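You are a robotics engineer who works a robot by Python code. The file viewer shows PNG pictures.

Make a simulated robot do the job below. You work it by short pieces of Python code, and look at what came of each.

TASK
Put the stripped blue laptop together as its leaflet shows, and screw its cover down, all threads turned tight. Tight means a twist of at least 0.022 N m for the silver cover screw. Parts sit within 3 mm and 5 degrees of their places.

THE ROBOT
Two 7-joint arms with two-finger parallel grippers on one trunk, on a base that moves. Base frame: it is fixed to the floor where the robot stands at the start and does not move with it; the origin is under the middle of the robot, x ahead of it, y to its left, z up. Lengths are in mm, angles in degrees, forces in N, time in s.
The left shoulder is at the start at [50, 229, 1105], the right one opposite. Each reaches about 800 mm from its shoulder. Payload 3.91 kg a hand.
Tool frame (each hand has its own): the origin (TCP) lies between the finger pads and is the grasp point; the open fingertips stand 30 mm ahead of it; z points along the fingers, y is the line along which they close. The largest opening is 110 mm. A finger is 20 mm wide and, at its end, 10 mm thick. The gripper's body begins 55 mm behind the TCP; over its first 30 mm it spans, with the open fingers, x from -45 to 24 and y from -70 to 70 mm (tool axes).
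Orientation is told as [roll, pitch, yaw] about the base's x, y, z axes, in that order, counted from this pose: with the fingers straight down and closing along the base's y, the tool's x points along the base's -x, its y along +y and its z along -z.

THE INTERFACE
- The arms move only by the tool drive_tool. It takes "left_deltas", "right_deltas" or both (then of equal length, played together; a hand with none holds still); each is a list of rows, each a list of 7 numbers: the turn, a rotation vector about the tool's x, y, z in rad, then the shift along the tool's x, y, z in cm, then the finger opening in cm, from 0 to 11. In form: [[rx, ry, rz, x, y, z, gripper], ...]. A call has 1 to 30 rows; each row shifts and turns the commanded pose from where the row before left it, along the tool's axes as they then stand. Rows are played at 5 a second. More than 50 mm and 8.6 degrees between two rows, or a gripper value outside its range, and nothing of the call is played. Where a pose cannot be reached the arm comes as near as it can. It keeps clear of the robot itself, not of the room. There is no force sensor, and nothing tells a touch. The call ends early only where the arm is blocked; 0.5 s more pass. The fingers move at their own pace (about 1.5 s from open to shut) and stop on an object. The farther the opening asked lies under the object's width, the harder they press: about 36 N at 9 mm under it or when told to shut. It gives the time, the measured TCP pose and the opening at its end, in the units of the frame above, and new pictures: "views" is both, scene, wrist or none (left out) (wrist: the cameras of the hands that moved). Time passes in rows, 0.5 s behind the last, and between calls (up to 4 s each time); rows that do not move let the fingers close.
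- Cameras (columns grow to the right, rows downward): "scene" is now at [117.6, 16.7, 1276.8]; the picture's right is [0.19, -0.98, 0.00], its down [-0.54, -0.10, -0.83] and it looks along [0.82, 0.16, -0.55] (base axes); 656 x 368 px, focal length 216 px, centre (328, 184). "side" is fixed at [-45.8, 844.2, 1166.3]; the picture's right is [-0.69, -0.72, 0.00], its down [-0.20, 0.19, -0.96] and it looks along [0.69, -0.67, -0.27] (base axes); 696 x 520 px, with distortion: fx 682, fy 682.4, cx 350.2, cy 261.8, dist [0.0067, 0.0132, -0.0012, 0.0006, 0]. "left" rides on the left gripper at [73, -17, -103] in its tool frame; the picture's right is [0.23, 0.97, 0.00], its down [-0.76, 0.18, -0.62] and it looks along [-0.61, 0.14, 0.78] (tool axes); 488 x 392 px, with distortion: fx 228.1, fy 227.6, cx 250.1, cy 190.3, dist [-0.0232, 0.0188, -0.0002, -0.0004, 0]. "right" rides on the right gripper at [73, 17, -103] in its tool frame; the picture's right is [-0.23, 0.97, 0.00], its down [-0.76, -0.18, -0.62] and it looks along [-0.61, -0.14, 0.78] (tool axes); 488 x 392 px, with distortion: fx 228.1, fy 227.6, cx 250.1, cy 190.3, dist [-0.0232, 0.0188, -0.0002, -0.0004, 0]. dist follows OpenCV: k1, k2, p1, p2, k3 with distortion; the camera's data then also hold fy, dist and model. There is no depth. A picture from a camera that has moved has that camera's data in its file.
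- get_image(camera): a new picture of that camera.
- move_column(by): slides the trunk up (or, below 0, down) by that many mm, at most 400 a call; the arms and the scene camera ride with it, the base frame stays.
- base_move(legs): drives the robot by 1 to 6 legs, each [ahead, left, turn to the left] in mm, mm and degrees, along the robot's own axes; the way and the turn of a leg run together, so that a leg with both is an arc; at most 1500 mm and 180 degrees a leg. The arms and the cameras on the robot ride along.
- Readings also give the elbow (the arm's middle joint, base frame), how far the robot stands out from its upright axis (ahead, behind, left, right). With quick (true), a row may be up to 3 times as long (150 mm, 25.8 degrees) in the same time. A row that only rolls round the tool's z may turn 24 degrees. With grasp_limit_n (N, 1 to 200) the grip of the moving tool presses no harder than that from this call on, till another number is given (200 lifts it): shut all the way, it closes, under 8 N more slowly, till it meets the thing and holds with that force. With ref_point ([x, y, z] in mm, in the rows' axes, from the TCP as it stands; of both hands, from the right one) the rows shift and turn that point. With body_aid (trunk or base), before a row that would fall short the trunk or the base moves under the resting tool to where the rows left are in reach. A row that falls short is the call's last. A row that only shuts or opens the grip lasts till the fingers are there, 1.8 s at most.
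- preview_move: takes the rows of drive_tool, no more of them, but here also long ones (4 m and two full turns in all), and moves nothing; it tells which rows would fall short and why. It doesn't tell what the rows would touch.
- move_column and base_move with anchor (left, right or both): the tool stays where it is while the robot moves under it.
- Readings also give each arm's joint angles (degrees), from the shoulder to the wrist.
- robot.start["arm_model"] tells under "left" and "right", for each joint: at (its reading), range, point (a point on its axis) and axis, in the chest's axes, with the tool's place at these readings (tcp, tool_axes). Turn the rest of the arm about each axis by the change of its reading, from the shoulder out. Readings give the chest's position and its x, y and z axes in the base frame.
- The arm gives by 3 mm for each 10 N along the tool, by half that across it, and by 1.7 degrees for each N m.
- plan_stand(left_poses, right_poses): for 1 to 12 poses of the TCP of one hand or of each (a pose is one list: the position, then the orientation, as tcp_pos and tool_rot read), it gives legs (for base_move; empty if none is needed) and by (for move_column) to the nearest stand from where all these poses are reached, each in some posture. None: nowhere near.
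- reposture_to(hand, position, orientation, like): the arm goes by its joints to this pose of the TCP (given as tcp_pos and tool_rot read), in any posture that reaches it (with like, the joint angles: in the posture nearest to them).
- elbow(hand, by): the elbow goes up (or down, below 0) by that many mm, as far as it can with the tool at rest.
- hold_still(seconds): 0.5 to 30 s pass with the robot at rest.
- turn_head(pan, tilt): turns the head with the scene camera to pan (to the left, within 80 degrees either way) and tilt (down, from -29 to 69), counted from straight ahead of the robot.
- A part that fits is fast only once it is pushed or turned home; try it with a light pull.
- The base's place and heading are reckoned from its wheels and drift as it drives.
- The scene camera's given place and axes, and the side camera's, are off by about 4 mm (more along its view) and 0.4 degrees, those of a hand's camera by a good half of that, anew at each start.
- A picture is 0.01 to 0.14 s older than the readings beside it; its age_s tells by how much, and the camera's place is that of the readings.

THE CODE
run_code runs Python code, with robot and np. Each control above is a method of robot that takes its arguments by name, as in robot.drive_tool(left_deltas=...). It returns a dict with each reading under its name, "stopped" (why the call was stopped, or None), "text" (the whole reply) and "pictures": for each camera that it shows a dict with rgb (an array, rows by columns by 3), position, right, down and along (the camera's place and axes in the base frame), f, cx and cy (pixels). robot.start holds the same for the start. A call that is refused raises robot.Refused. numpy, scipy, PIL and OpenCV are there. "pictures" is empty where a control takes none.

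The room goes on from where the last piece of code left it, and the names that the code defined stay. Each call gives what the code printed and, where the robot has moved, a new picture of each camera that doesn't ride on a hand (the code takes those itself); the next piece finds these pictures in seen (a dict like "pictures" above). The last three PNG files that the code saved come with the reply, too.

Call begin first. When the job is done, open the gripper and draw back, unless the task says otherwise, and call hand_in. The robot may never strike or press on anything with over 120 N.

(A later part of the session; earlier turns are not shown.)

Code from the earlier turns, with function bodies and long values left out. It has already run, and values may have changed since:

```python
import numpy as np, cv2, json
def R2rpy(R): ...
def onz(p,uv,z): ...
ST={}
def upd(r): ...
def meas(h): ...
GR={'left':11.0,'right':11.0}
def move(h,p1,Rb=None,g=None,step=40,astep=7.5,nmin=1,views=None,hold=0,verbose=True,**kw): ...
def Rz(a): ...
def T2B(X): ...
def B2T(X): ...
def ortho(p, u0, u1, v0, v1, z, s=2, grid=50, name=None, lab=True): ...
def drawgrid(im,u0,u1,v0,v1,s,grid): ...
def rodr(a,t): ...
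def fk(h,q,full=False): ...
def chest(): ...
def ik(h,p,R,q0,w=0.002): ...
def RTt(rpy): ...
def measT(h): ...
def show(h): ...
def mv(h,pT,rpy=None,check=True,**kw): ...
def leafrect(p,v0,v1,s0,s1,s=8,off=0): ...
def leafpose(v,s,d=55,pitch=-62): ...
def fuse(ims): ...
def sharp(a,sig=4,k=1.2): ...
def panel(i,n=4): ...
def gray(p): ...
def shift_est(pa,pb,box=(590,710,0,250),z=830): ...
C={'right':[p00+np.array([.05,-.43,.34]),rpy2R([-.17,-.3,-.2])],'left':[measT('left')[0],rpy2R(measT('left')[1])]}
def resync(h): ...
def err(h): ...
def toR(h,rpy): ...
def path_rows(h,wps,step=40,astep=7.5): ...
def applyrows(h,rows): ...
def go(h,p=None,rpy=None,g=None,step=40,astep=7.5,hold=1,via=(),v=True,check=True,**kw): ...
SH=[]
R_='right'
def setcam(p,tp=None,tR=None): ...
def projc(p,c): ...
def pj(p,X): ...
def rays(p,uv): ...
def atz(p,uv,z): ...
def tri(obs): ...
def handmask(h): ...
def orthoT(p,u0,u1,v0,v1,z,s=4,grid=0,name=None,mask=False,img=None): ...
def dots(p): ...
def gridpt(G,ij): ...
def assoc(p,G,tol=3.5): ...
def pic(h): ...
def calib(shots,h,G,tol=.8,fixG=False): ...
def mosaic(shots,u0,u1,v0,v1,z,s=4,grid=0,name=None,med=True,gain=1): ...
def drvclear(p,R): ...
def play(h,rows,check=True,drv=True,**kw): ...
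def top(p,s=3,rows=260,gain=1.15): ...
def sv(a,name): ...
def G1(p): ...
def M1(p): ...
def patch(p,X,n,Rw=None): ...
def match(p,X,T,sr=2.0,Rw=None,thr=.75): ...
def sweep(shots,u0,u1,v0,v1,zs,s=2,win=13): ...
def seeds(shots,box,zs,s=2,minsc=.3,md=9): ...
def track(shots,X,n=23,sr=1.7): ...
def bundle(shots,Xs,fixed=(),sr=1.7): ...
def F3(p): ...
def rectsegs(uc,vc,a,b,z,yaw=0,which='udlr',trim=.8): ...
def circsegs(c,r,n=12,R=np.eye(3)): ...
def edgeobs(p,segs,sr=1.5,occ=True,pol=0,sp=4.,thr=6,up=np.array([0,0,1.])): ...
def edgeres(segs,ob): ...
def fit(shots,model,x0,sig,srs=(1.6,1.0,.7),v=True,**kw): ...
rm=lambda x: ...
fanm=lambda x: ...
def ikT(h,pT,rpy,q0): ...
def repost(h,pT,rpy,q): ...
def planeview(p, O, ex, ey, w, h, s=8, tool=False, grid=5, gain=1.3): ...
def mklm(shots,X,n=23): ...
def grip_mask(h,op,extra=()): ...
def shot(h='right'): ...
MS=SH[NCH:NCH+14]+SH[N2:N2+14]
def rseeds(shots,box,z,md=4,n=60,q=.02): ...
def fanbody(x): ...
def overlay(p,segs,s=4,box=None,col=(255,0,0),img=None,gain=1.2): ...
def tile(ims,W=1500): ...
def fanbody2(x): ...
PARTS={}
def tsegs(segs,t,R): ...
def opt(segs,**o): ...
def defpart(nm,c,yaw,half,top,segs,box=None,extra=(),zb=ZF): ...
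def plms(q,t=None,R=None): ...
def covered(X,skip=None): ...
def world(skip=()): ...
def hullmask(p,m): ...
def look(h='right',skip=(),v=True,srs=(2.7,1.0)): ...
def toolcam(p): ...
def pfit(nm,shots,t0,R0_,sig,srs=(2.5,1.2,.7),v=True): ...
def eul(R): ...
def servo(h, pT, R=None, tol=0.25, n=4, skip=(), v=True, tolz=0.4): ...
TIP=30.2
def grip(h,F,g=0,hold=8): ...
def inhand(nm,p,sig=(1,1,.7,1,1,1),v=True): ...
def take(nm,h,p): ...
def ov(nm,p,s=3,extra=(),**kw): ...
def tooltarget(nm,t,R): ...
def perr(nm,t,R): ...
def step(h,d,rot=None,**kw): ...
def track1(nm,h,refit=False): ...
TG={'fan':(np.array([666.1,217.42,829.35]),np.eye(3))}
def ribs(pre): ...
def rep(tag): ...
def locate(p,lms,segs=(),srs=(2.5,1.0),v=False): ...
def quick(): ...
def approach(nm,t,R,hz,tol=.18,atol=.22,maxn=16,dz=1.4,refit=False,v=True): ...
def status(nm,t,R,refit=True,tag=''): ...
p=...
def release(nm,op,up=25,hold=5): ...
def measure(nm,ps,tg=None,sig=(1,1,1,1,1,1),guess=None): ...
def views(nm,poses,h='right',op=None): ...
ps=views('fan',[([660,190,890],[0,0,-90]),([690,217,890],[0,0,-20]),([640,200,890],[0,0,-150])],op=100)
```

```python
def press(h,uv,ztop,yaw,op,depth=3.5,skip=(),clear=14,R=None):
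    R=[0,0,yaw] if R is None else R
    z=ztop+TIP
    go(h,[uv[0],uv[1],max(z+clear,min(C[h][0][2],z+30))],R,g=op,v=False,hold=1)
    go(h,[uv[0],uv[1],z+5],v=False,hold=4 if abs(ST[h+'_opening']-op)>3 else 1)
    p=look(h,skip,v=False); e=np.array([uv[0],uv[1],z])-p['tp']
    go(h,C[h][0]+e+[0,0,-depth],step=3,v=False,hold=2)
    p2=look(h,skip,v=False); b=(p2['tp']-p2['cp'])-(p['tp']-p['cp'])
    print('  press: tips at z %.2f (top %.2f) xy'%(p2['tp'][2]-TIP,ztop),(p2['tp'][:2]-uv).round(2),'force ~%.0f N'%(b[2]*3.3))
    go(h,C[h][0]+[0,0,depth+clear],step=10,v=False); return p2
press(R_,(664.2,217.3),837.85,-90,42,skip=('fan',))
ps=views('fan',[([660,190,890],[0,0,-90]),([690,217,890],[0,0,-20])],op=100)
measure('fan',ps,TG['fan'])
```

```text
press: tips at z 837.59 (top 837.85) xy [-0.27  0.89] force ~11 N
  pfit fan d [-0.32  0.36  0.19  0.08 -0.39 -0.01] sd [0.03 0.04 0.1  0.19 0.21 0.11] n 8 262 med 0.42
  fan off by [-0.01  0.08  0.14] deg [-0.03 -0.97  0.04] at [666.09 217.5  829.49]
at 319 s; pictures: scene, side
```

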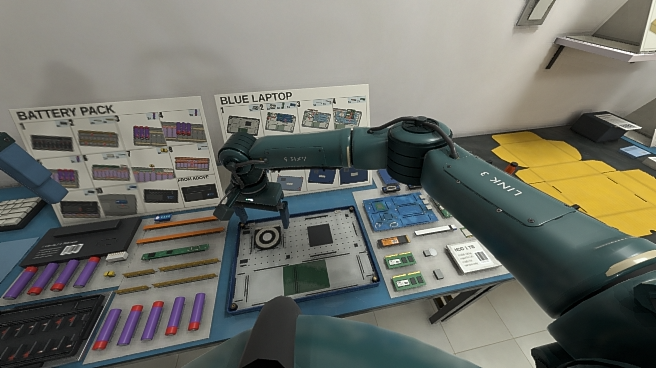

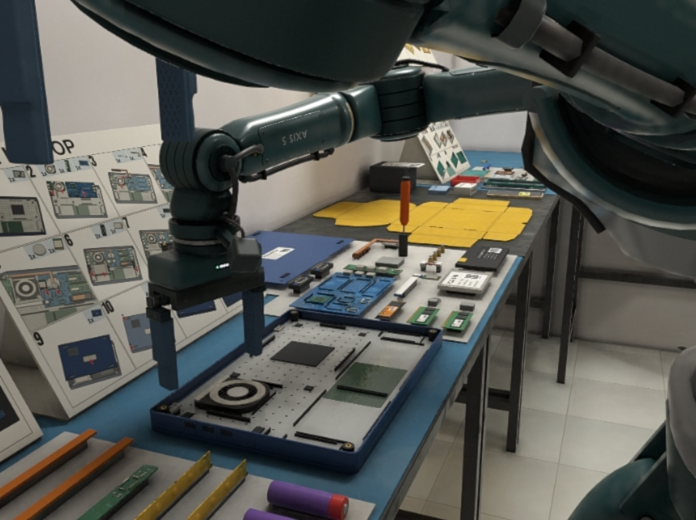

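```python
PARTS['fan']['R']=np.eye(3); PARTS['fan']['t']=np.array([666.1,217.45,829.35])
PORT=[fit(MS,rm,(u,-271.5,6.5,7,839.1,0),[3,3,2,2,.5,1],v='port',srs=(2,1.2,.7)) for u in (710.5,690.5,670.5)]
MPORT=[fit(MS,rm,(u,-234,6.5,7,839.1,0),[3,3,2,2,.5,1],v='mport',srs=(2,1.2,.7)) for u in (718,698,678)]
for nm,PP in(('io',PORT),('mb',MPORT)):
    q=PARTS[nm]; q['segs']=q['segs'][:4]+tsegs([s for x in PP for s in rectsegs(*x)],-q['R'].T@q['t'],q['R'].T)
go(R_,[690.5,-275.5,895],[0,0,-90],g=68,via=[([660,150,925],None),([680,-200,925],[0,0,-90])])
p=look(); sv(top(p),'a.png')
```

```text
port [ 708.51 -271.73    6.37    6.97  839.28   -0.05] sd [0.04 0.05 0.05 0.06 0.11 0.47] n 70 med 0.07
port [ 688.53 -271.71    6.33    7.    839.37    0.12] sd [0.04 0.05 0.05 0.06 0.1  0.46] n 77 med 0.08
port [ 668.58 -271.77    6.29    6.91  839.41    0.2 ] sd [0.04 0.09 0.05 0.09 0.12 0.44] n 84 med 0.08
mport [ 716.53 -233.79    6.39    6.89  839.25    0.06] sd [0.04 0.04 0.05 0.05 0.09 0.45] n 75 med 0.05
mport [ 696.55 -233.8     6.36    6.86  839.31    0.  ] sd [0.04 0.04 0.05 0.05 0.09 0.43] n 80 med 0.05
mport [ 676.55 -233.79    6.31    6.84  839.36    0.25] sd [0.04 0.03 0.05 0.05 0.09 0.41] n 93 med 0.06
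r cmd [ 690.5 -275.5  895. ] [ -0.   0. -90.] err [-0.1 -0.8  0.8] [-0.2   0.1  -0.03] open 67.9 J [ 80  68 -92  90 -94  80 -67] t 322.1
  loc [ 690.64 -276.33  895.5 ] -cmd [ 0.14 -0.83  0.5 ] sd [0.04 0.07 0.07] n (67, 104) med 0.40
at 322 s; pictures: scene, side, a.png
```

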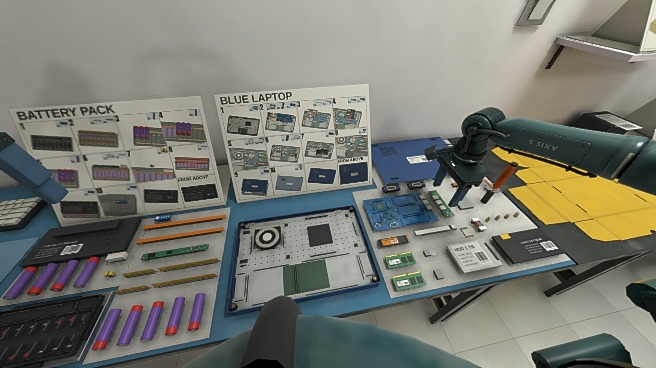

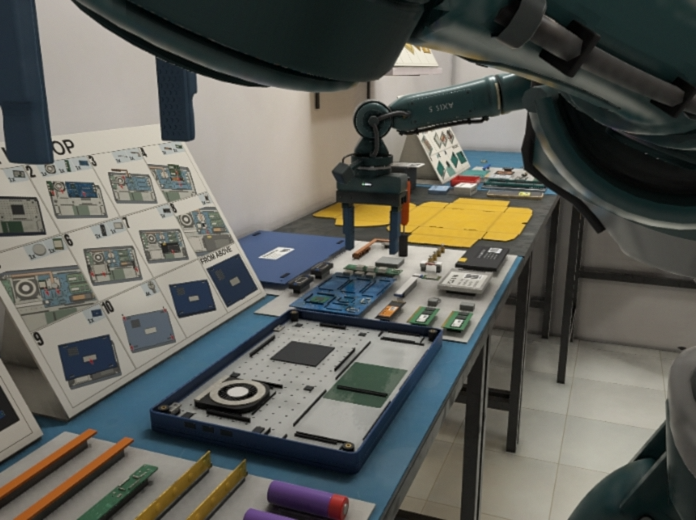

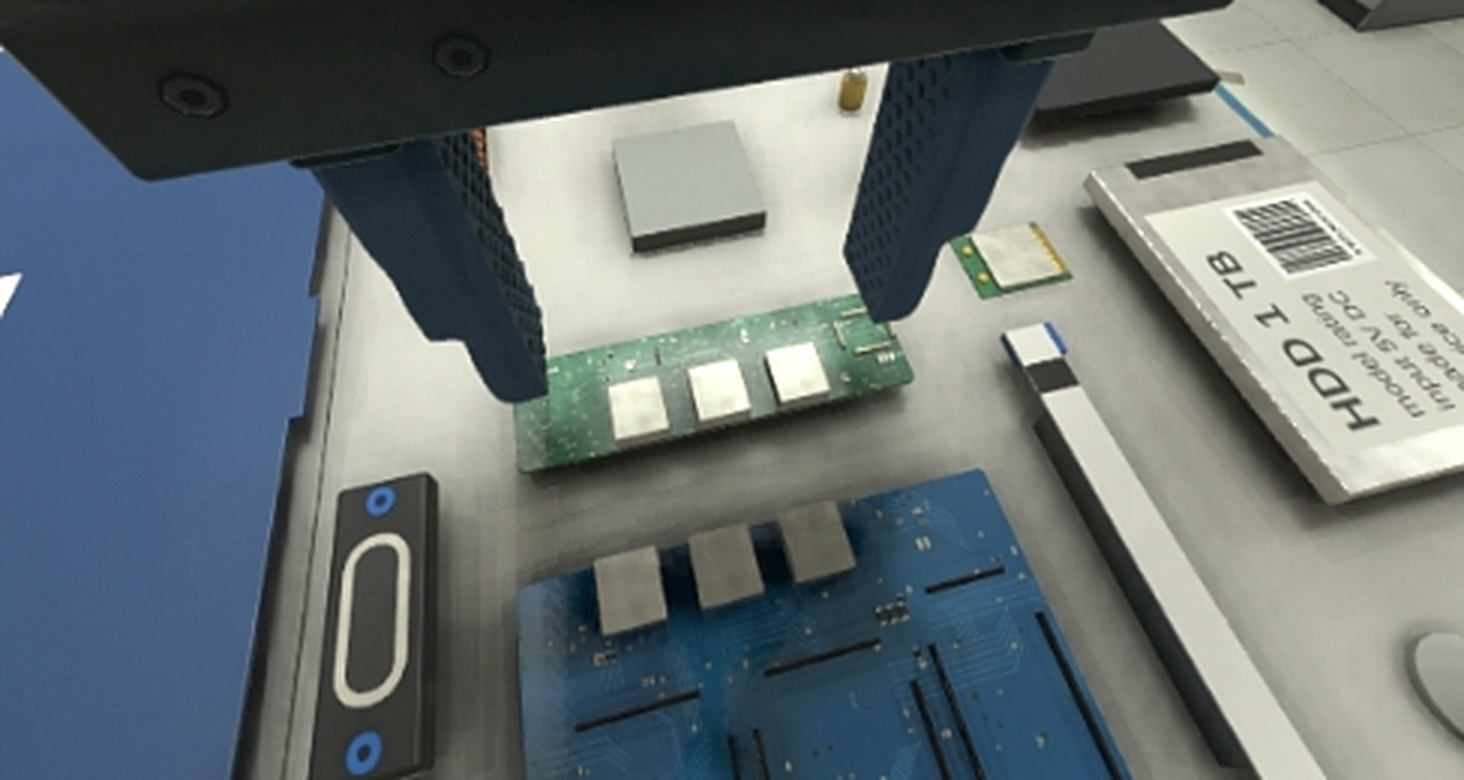

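```python
def descend(h,pT,skip=(),tol=(.5,.5,.45),hs=(6,3,0),tries=4,v=True):
    pT=np.array(pT,float); p=look(h,skip,v=False)
    for k in range(tries):
        for hh in (hs if k==0 else hs[-2:]):
            e=pT+[0,0,hh]-p['tp']
            if np.linalg.norm(e)<1.1 and hh>0: continue
            go(h,C[h][0]+e*[.85,.85,1],v=False,hold=2,step=12); p=look(h,skip,v=False)
        e=pT-p['tp']
        if v: print('  descend e',e.round(2),'n',p['n'],R2rpy(p['tR']).round(2))
        if (np.abs(e)<tol).all(): break
    return p
def lift(nm,dz=25):
    h=PARTS[nm]['held']; p1=look(h,v=False); inhand(nm,p1); a1=ov(nm,p1)
    go(h,C[h][0]+[0,0,dz],step=8,v=False,hold=2); p2=look(h,v=False); inhand(nm,p2,(.6,.6,.3,1,1,.6)); print('  opening',p2['open'])
    sv(tile([a1,ov(nm,p2),top(p2,2)]),'a.png'); return p2
go(R_,g=60,hold=2)
p=descend(R_,[688.55,-275,835.9+TIP])
take('io',R_,p); grip(R_,12); p=lift('io')
```

```text
r cmd [ 690.5 -275.5  895. ] [ -0.   0. -90.] err [-0.2 -0.7  1.5] [-0.3   0.1  -0.13] open 60.4 J [ 80  68 -92  91 -94  80 -67] t 323.3
  descend e [-0.48 -0.97 -0.12] n (59, 88) [ -0.08  -0.22 -90.05]
  descend e [ 0.31 -0.14 -0.42] n (59, 86) [ -0.08  -0.2  -90.05]
  expected [-3.84  0.4  34.68]
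  grip: opening 52.5
  pfit io d [-0.5   0.12  0.18 -0.4   0.12 -0.34] sd [0.04 0.12 0.18 0.29 0.21 0.2 ] n 7 44 med 0.31
  in hand [-3.72 -0.1  34.5 ] world [ 688.92 -278.64  832.02] [-0.4   0.12 -0.27]
  pfit io d [-0.02 -0.06 -0.12 -0.    0.1  -0.04] sd [0.04 0.11 0.16 0.28 0.21 0.19] n 7 44 med 0.29
  in hand [-3.78 -0.12 34.62] world [ 687.91 -279.38  856.2 ] [-0.39  0.22 -0.34]
  opening 52.5
at 331 s; pictures: scene, side, a.png
```

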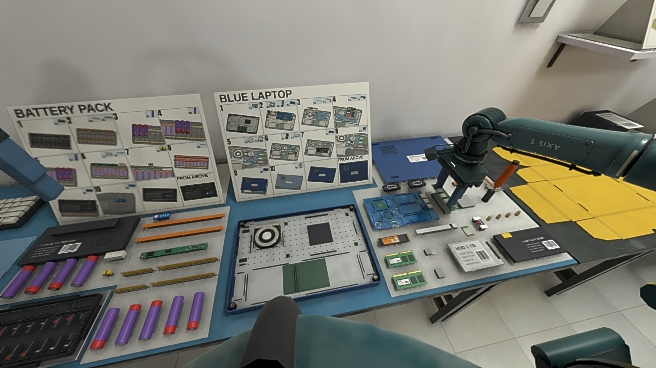

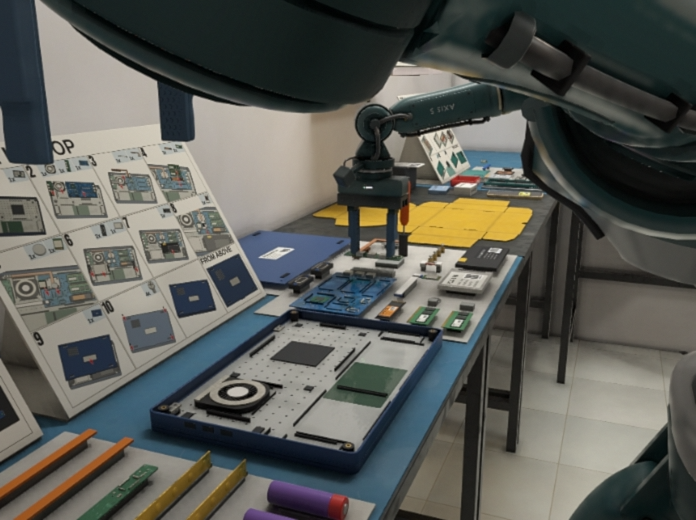

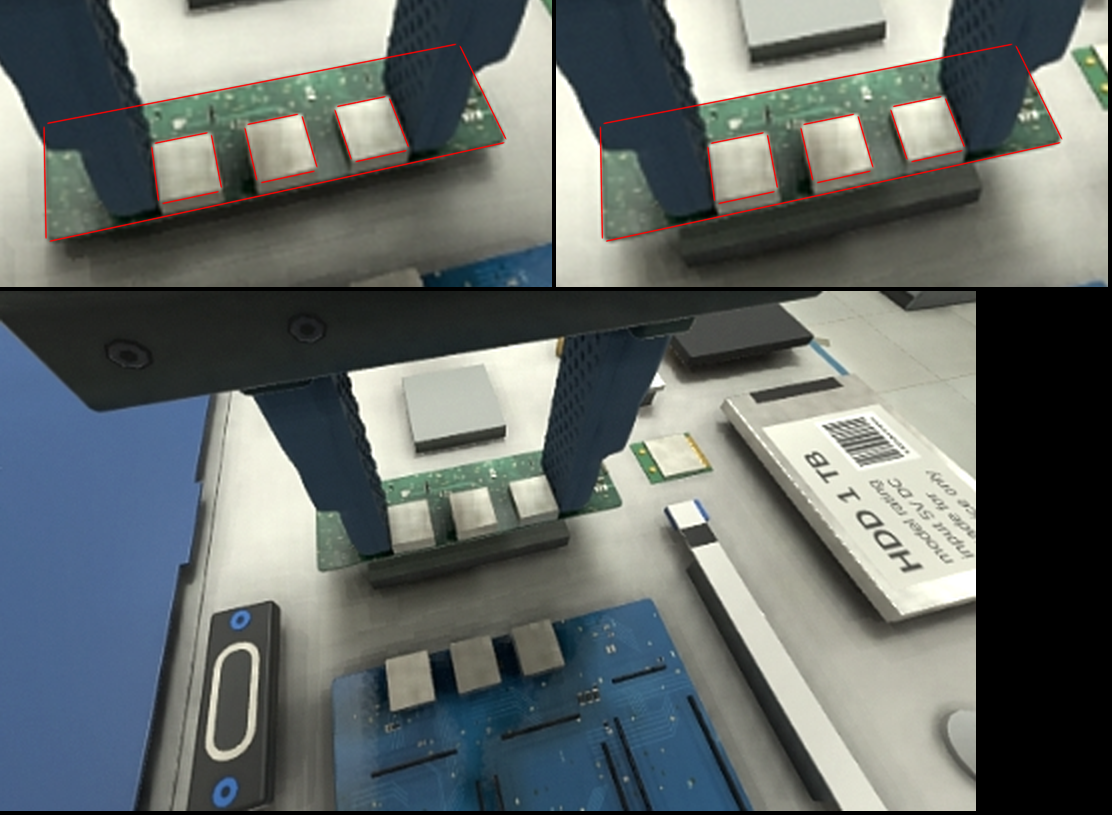

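```python
def insert(nm,t,R,ribh,tol=.25,ok=.6,push=1.5,tries=4,refit=True):
    h=PARTS[nm]['held']
    for k in range(tries):
        p=approach(nm,t,R,ribh+.6,tol=tol,v=False)
        if p is None: p=track1(nm,h)
        b0=(p['tp']-p['cp'])[2]; e,a=perr(nm,t,R); print('  try',k,'above %.2f'%-e[2],'e',e[:2].round(2),'a',a.round(2),'n',p['n'],'sd',p['sd'].round(2))
        for j in range(8):
            step(h,np.array([0,0,-1.35]),hold=2); p,e,a=status(nm,t,R,refit)
            if (p['tp']-p['cp'])[2]-b0>push or -e[2]<-.3: break
        PARTS[nm]['load']=(p['tp']-p['cp'])[2]-b0
        if -e[2]<ok: return p
        print('  blocked high'); step(h,np.array([0,0,PARTS[nm]['load']+2.5]),hold=2)
    return None
def carry(nm,tg,via=(),up=30,z=915):
    h=PARTS[nm]['held']; pT,Rt=tooltarget(nm,*tg); c=C[h][0]
    go(h,pT+[0,0,up],Rt,via=[([c[0],c[1],max(z,c[2])],None,20)]+list(via)+[([pT[0],pT[1],max(z,pT[2]+up)],Rt)],step=15,hold=2)
    p=look(h); inhand(nm,p,(.6,.6,.2,.5,.5,.6)); return p
TG['io']=(np.array([652.1,272.3,831.1]),np.eye(3))
carry('io',TG['io'])
p=insert('io',*TG['io'],3.2,tries=2)
sv(tile([ov('io',SH[-1],5,ribs('io_')),top(SH[-1],1.8)]),'a.png')
```

```text
r cmd [652.1 276.  895.7] [  0.1   0.2 -89.7] err [-0.4  1.2 -2.6] [-0.2  -0.16  0.27] open 52.5 J [ 82 -12 -95  68 -97  84 -11] t 334.8
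  loc [652.32 276.8  894.01] -cmd [ 0.2   0.84 -1.73] sd [0.14 0.17 0.19] n (15, 81) med 0.42
  pfit io d [ 0.09  0.03  0.07 -0.24  0.24 -0.16] sd [0.05 0.1  0.15 0.29 0.21 0.21] n 7 44 med 0.39
  in hand [-3.75 -0.04 34.55] world [652.49 273.09 859.45] [-0.38  0.1   0.07]
  try 0 above 4.20 e [-0.09 -0.18] a [-0.05 -0.   -0.08] n (11, 71) sd [0.11 0.12 0.14]
   above 3.05 e [-0.28 -0.14] a [-0.76 -0.16 -0.07] act-cmd [ 1.98  0.53 -1.32] gt [-3.66 -0.04 34.61] op 52.5
   above 1.50 e [-0.28 -0.1 ] a [-0.48 -0.23 -0.08] act-cmd [ 1.97  0.53 -1.56] gt [-3.7  -0.03 34.57] op 52.5
   above 0.43 e [-0.19 -0.06] a [-0.38 -0.27 -0.12] act-cmd [ 1.9   0.51 -1.27] gt [-3.72 -0.03 34.58] op 52.5
   above -0.06 e [-0.17  0.18] a [ 0.14 -0.71 -0.11] act-cmd [ 2.    0.38 -0.45] gt [-3.83 -0.07 34.54] op 52.5
   above -0.07 e [-0.17  0.19] a [ 0.26 -0.76 -0.08] act-cmd [2.01 0.36 0.88] gt [-3.83 -0.07 34.53] op 52.5
at 344 s; pictures: scene, side, a.png
```

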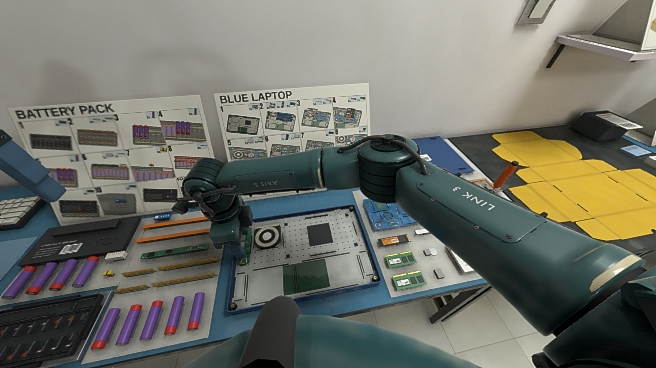

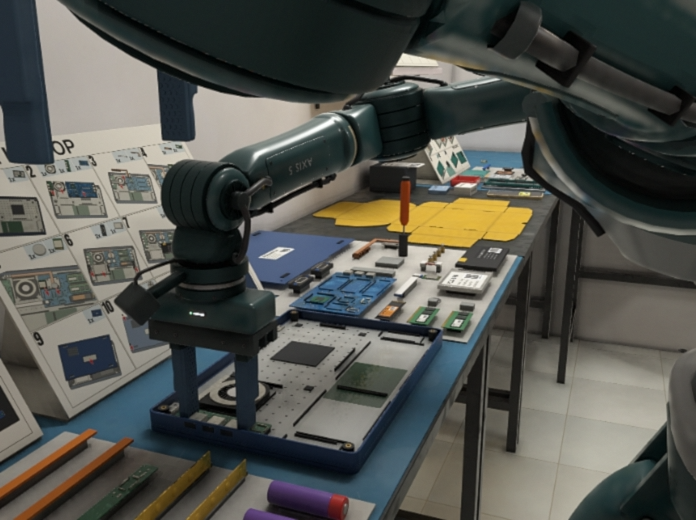

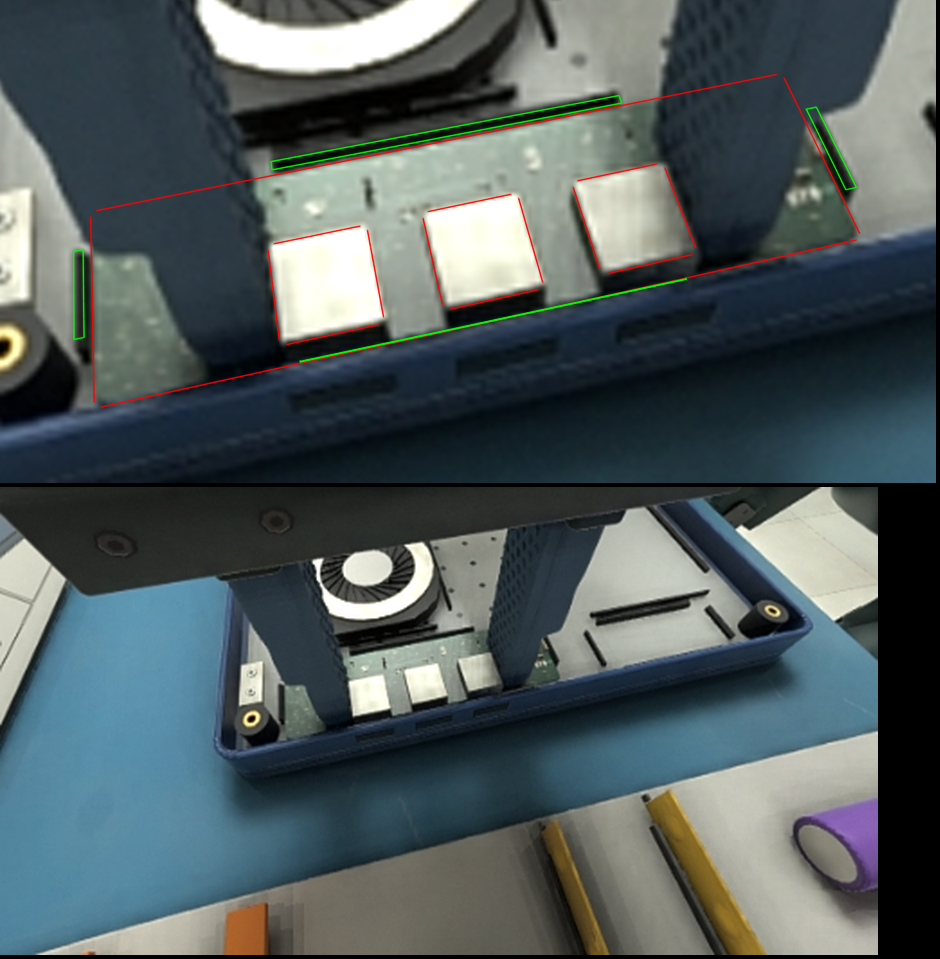

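```python
step(R_,np.array([0,0,-1.4]),hold=2); status('io',*TG['io'],tag='push')
step(R_,np.array([0,0,3.5]),hold=2); status('io',*TG['io'],tag='neutral')
step(R_,np.array([0,0,1.2]),hold=2); p,e,a=status('io',*TG['io'],tag='pull')
step(R_,np.array([0,0,-3.5]),hold=2); status('io',*TG['io'],tag='push')
step(R_,np.array([0,0,1.8]),hold=1)
release('io',60)
ps=views('io',[([650,240,890],[0,0,-90]),([660,265,890],[0,0,-20]),([620,255,890],[0,0,-150])],op=100)
measure('io',ps,TG['io'],guess=TG['io'])
sv(tile([ov('io',p,3.5,ribs('io_')) for p in ps]),'a.png')
```

```text
push above -0.13 e [-0.09  0.25] a [ 0.31 -0.8  -0.08] act-cmd [1.99 0.31 2.25] gt [-3.87 -0.13 34.54] op 52.5
  neutral above -0.11 e [-0.12  0.22] a [ 0.38 -0.85 -0.08] act-cmd [ 2.05  0.35 -1.21] gt [-3.89 -0.14 34.57] op 52.5
  pull above -0.13 e [-0.14  0.23] a [ 0.37 -0.8  -0.07] act-cmd [ 2.03  0.33 -2.43] gt [-3.88 -0.12 34.56] op 52.5
  push above -0.11 e [-0.11  0.23] a [ 0.38 -0.75 -0.09] act-cmd [1.95 0.33 1.07] gt [-3.87 -0.09 34.55] op 52.5
  pfit io d [0.11 0.04 0.27 0.32 0.32 0.27] sd [0.02 0.02 0.06 0.17 0.1  0.04] n 43 260 med 0.41
  io off by [0.11 0.04 0.27] deg [0.32 0.32 0.27] at [652.21 272.34 831.37]
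at 357 s; pictures: scene, side, a.png
```

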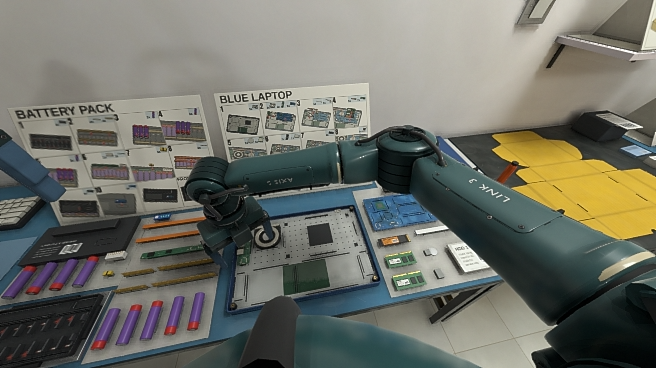

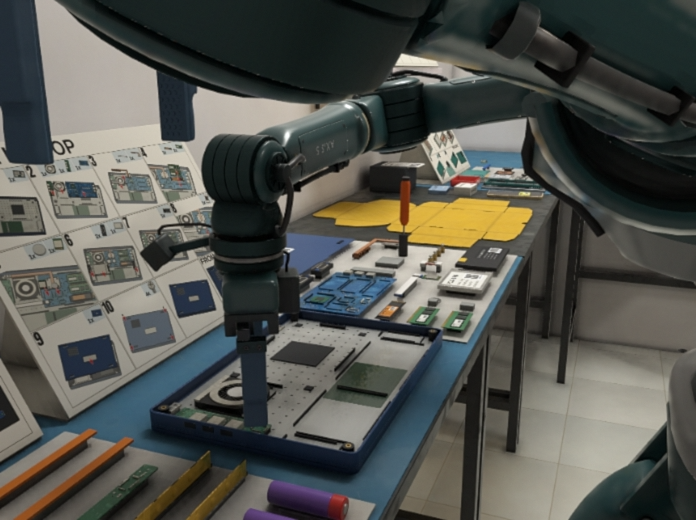

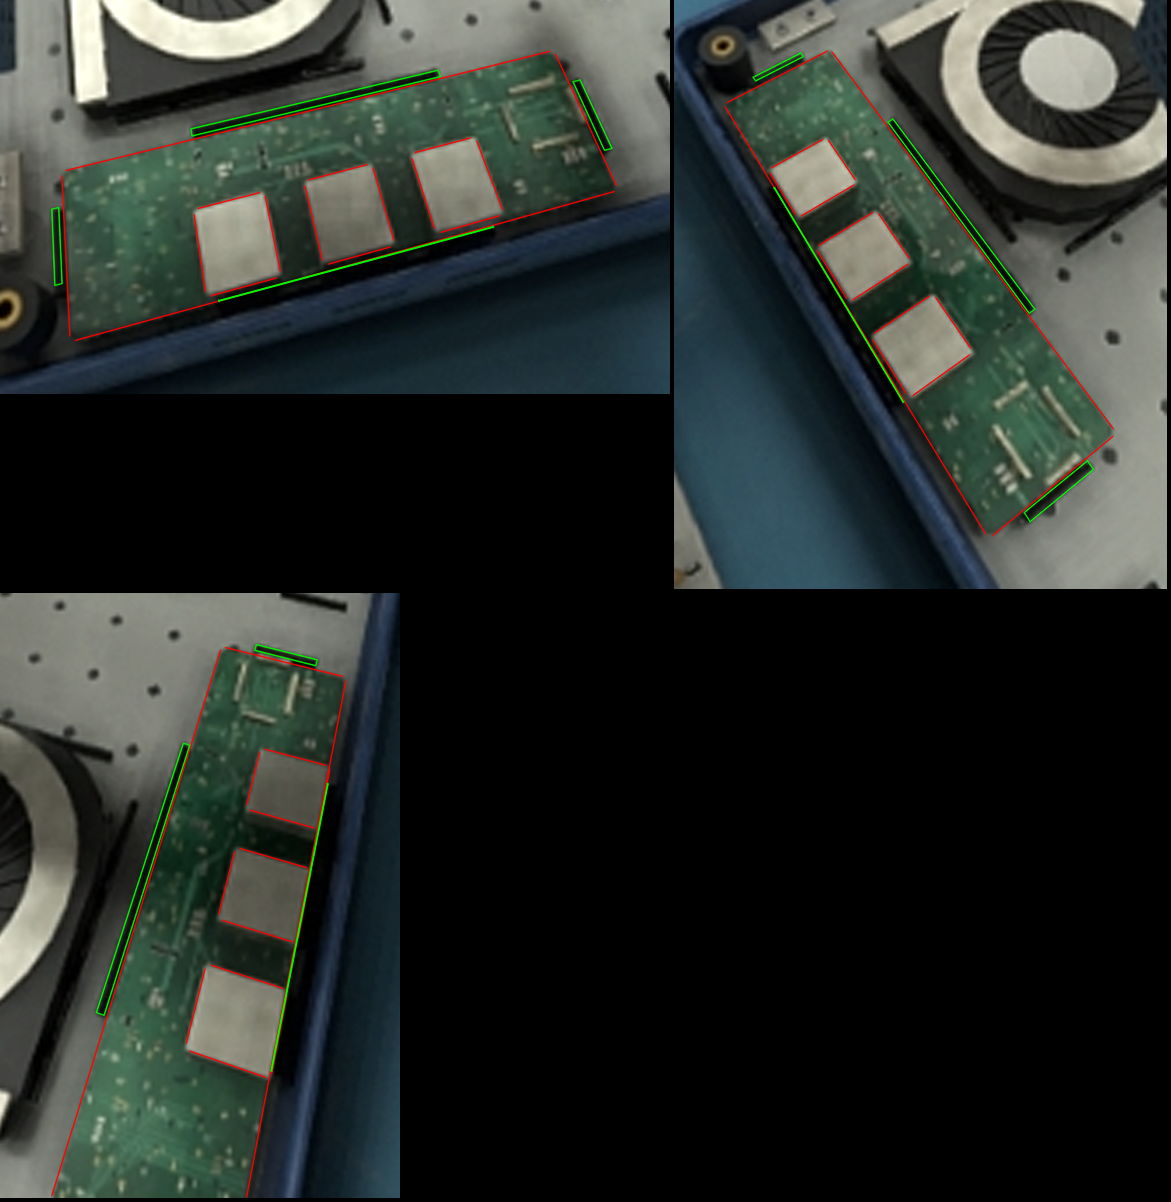

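```python
PARTS['io']['t']=np.array([652.15,272.3,831.15]); PARTS['io']['R']=Rz(.1)
go(R_,[686.5,-104,885],[0,0,-90],g=110,via=[([650,200,915],[0,0,-90]),([680,-104,915],None)],hold=3)
p=descend(R_,[686.5,-103.8,834.5+TIP],tol=(.3,.8,.6),hs=(8,4,1.5,0),tries=6)
sv(top(p),'a.png')
```

```text
r cmd [ 686.5 -104.   885. ] [  0.  -0. -90.] err [ 0.3 -0.7 -0.6] [-0.2  -0.1   0.07] open 110.2 J [ 82  51 -96 102 -98  79 -39] t 361.2
  descend e [-0.8  -0.56  0.77] n (71, 48) [  0.14  -0.1  -89.97]
  descend e [ 1.2  -0.87 -0.27] n (71, 45) [  0.18  -0.09 -89.99]
  descend e [-0.72 -0.52 -0.24] n (72, 48) [  0.16  -0.08 -89.98]
  descend e [-0.72 -0.51 -0.23] n (71, 48) [  0.15  -0.08 -89.98]
  descend e [ 0.47  0.4  -0.22] n (69, 46) [  0.17  -0.12 -90.  ]
  descend e [ 0.27 -0.56 -0.27] n (70, 48) [  0.18  -0.11 -89.97]
at 371 s; pictures: scene, side, a.png
```

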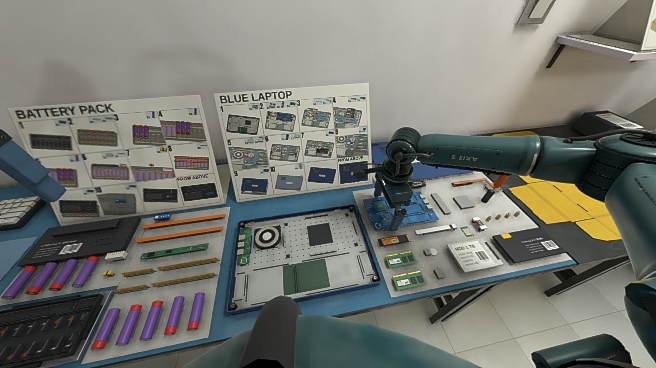

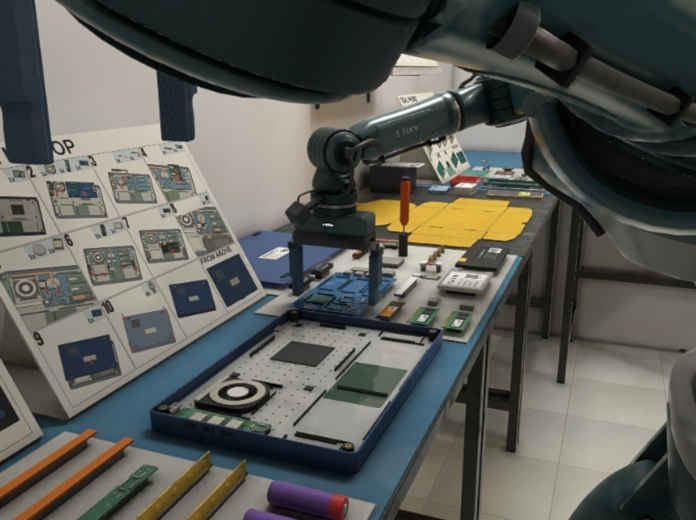

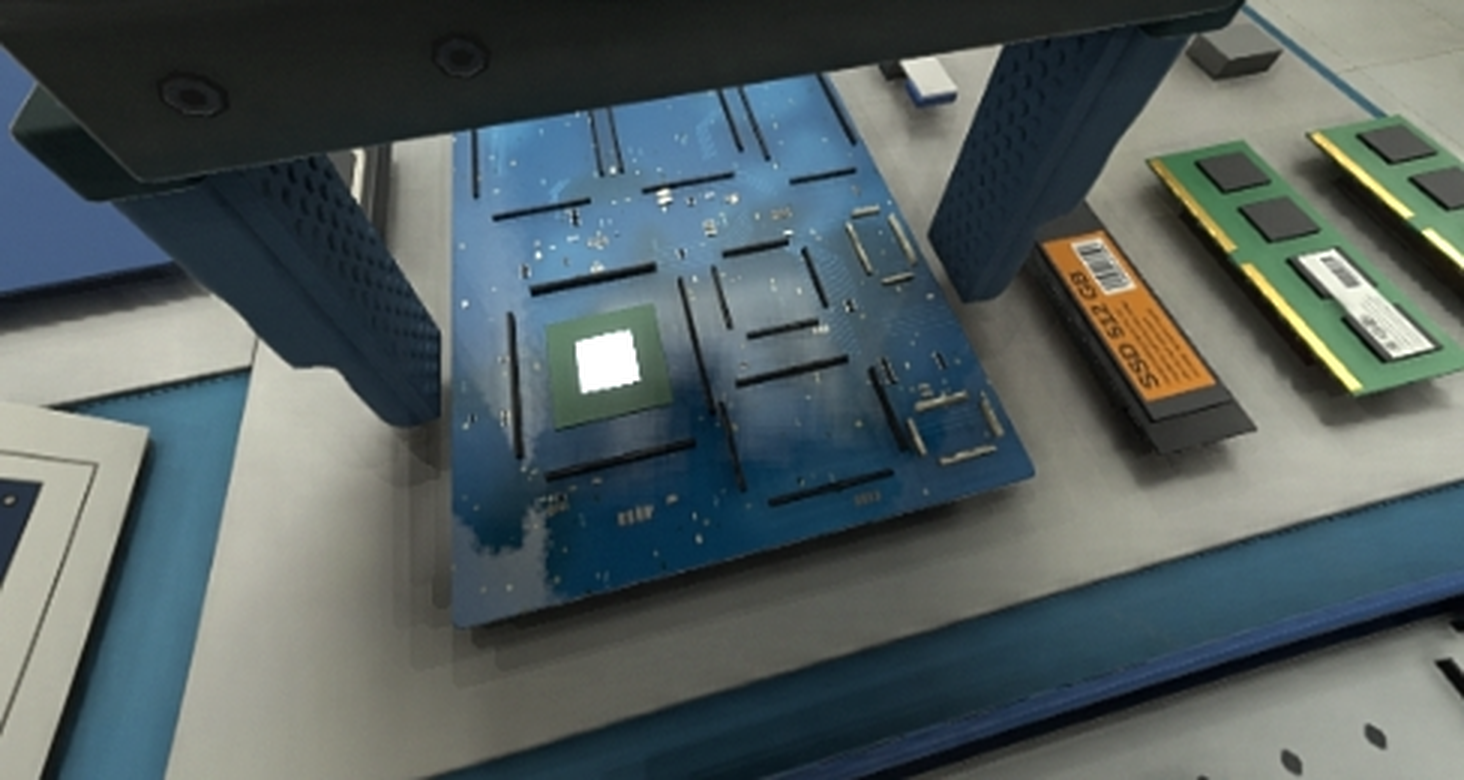

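```python
tg=np.array([686.5,-103.8,831.1+TIP])
for d in ([.15,0,-1.8],[0,0,-1.8]):
    step(R_,np.array(d),hold=2); p=look(v=False,skip=('mb',)); print((tg-p['tp']).round(2),(p['tp']-p['cp']).round(2),p['n'])
t,R=pfit('mb',[p],PARTS['mb']['t'],PARTS['mb']['R'],(1,1,.3,.3,.3,.5))
```

```text
[-0.87 -0.58 -1.82] [ 1.53  0.8  -0.82] (25, 24)
[-0.86 -0.52 -0.24] [ 1.52  0.75 -0.6 ] (24, 23)
  pfit mb d [ 0.2   0.18  0.24  0.06 -0.04  0.02] sd [0.03 0.04 0.07 0.08 0.09 0.03] n 44 48 med 0.47
at 373 s; pictures: scene, side
```

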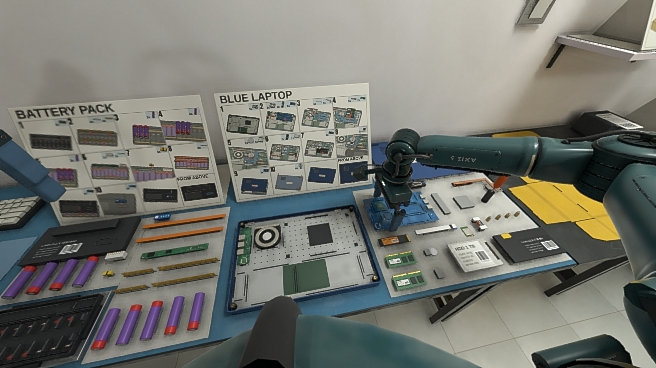

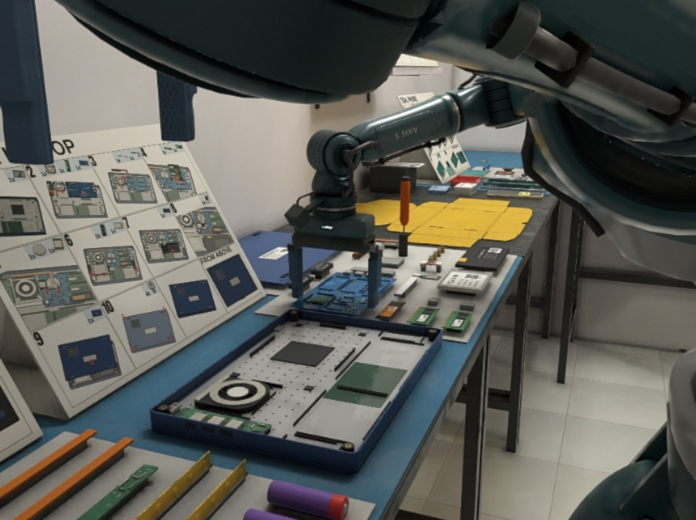

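```python
p=look(v=False); take('mb',R_,p); grip(R_,25); p=lift('mb',12)
upd(robot.hold_still(seconds=2)); p=look(v=False); inhand('mb',p)
```

```text
expected [-45.36  -0.79  29.53]
  grip: opening 107.2
  pfit mb d [ 0.5  -0.16 -0.04  0.02  0.16 -0.24] sd [0.03 0.04 0.08 0.09 0.1  0.03] n 41 45 med 0.42
  in hand [-45.52  -0.29  29.58] world [ 687.25 -148.77  831.97] [ 0.08  0.14 -0.14]
  pfit mb d [ 0.    0.    0.02 -0.05 -0.01  0.01] sd [0.03 0.04 0.07 0.09 0.1  0.03] n 41 43 med 0.38
  in hand [-45.51  -0.28  29.56] world [ 686.34 -148.88  844.36] [ 0.01  0.12 -0.15]
  opening 107.2
  pfit mb d [ 0.   -0.   -0.01 -0.01  0.01  0.01] sd [0.03 0.04 0.08 0.09 0.1  0.03] n 41 45 med 0.39
  in hand [-45.52  -0.28  29.57] world [ 686.31 -148.9   844.36] [-0.06  0.1  -0.15]
at 377 s; pictures: scene, side, a.png
```

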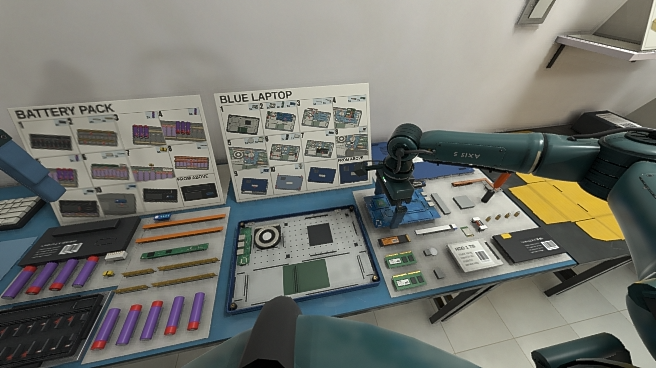

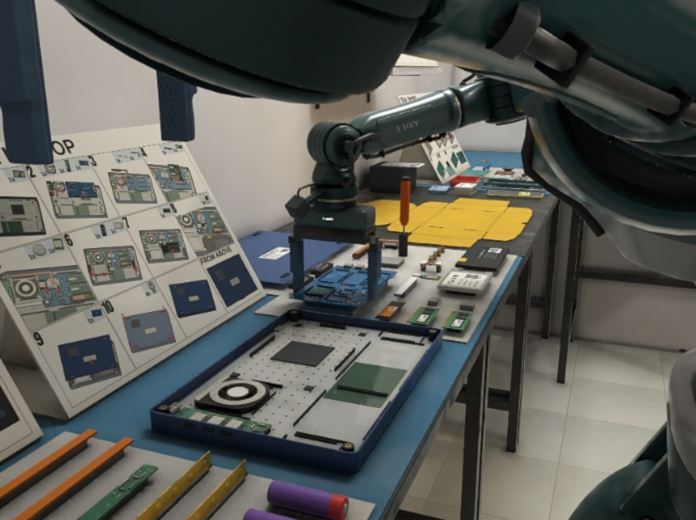

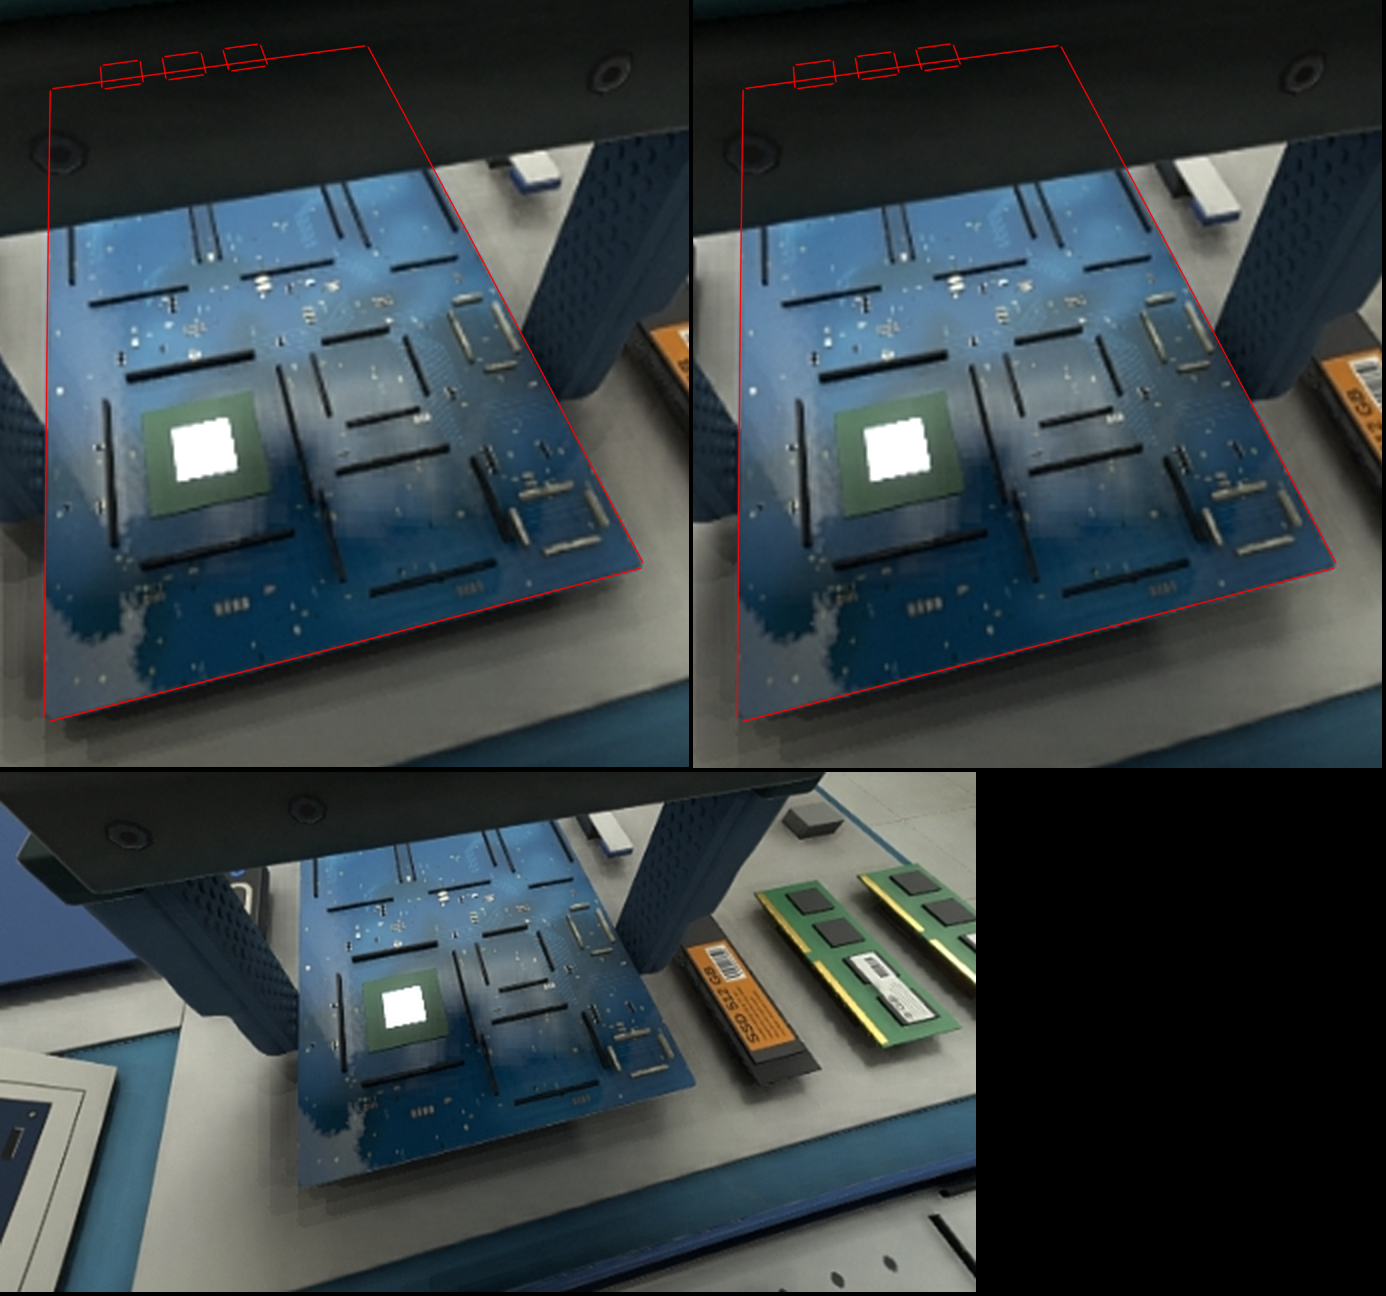

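```python
TG['mb']=(np.array([650.15,85.67,831.1]),np.eye(3))
carry('mb',TG['mb'],z=900,up=25)
p=insert('mb',*TG['mb'],3.2,tries=3,ok=.9)
sv(tile([ov('mb',SH[-1],3.5,ribs('mb_'))]),'a.png')
```

```text
r cmd [650.1 131.2 885.6] [  0.3  -0.  -89.8] err [ 0.2 -0.1 -3.8] [-0.15  0.22 -0.19] open 107.2 J [ 83  16 -97  95 -98  82 -10] t 379.7
  loc [650.23 132.33 884.37] -cmd [ 0.09  1.11 -1.27] sd [0.09 0.16 0.23] n (11, 45) med 0.47
  pfit mb d [ 0.02  0.01  0.01  0.06 -0.21  0.02] sd [0.03 0.04 0.07 0.08 0.1  0.03] n 42 48 med 0.43
  in hand [-45.5   -0.26  29.56] world [650.11  86.26 855.69] [-1.   -0.11 -0.08]
  try 0 above 2.74 e [ 0.22 -0.07] a [-0.48 -0.14  0.1 ] n (10, 53) sd [0.1  0.11 0.21]
   above 2.21 e [ 0.11 -0.15] a [-0.04 -0.33  0.09] act-cmd [ 0.52  1.48 -0.97] gt [-45.55  -0.32  29.36] op 107.2
   above 1.80 e [ 0.11 -0.13] a [ 0.03 -0.58  0.09] act-cmd [ 0.61  1.49 -0.07] gt [-45.56  -0.31  29.35] op 107.2
   above 0.58 e [-0.09  0.25] a [ 0.41 -0.35  0.18] act-cmd [ 0.81  1.11 -0.25] gt [-45.55  -0.32  29.06] op 107.2
   above 0.46 e [-0.08  0.25] a [ 0.35 -0.37  0.2 ] act-cmd [0.83 1.06 1.01] gt [-45.55  -0.34  29.01] op 107.2
at 391 s; pictures: scene, side, a.png
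```

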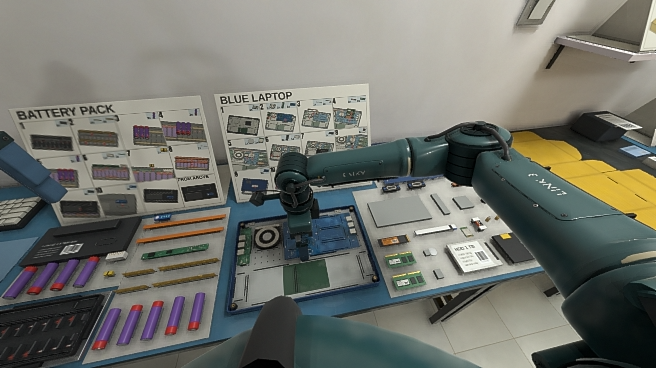

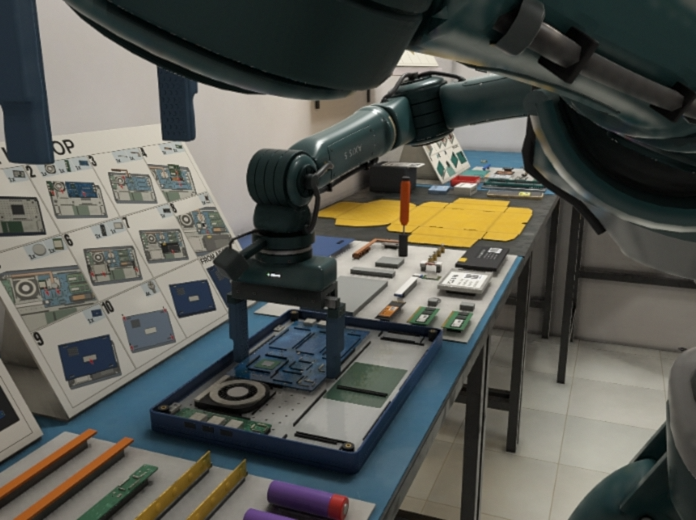

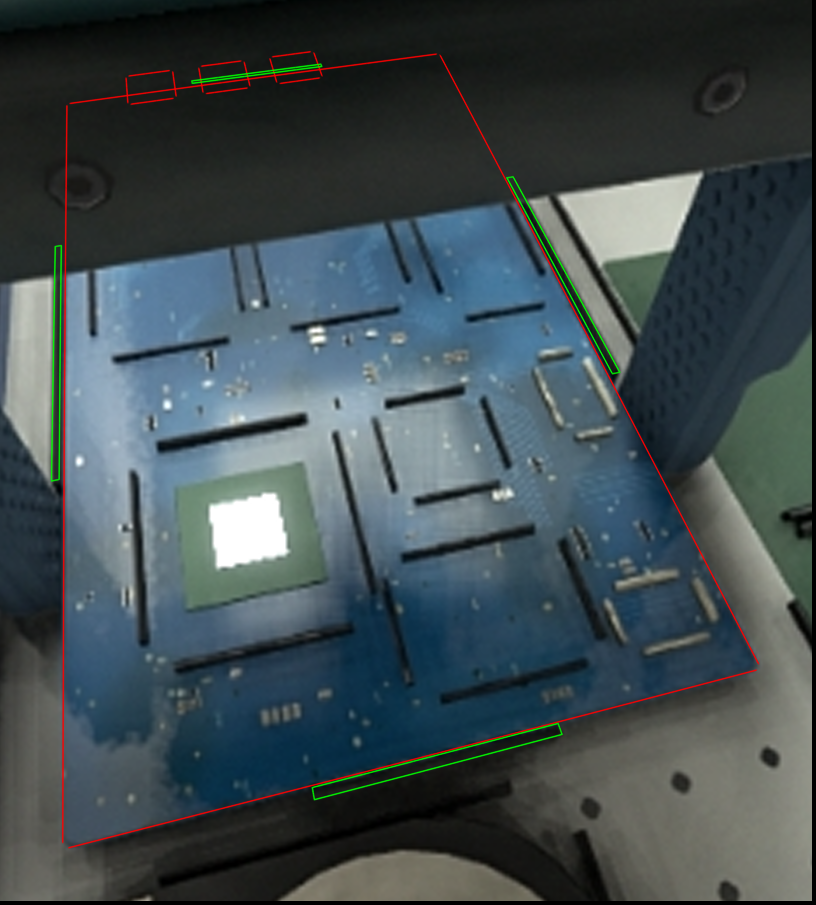

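```python
step(R_,np.array([0,0,1.6]))
release('mb',110)
ps=views('mb',[([650,110,900],[0,0,-90]),([650,30,900],[0,0,-90]),([670,80,900],[0,0,-20])],op=110)
measure('mb',ps,TG['mb'],guess=TG['mb'])
press(R_,(664,60),832.6,-90,0,skip=('mb',),depth=4)
ps=views('mb',[([650,110,900],[0,0,-90]),([650,30,900],[0,0,-90]),([670,80,900],[0,0,-20]),([620,100,900],[0,0,-160])],op=110)
measure('mb',ps,TG['mb'],guess=TG['mb'])
sv(tile([ov('mb',p,2.2,ribs('mb_')) for p in ps]),'a.png')
```

```text
pfit mb d [ 0.15 -0.12 -0.01 -0.13  0.23 -0.13] sd [0.01 0.02 0.03 0.03 0.05 0.01] n 137 365 med 0.60
  mb off by [ 0.15 -0.12 -0.01] deg [-0.13  0.23 -0.13] at [650.3   85.55 831.09]
  press: tips at z 834.42 (top 832.60) xy [0.93 0.68] force ~19 N
  pfit mb d [ 0.09 -0.08 -0.04 -0.13  0.14 -0.17] sd [0.01 0.01 0.02 0.02 0.04 0.01] n 202 524 med 0.58
  mb off by [ 0.09 -0.08 -0.04] deg [-0.13  0.14 -0.17] at [650.24  85.59 831.06]
at 414 s; pictures: scene, side, a.png
```

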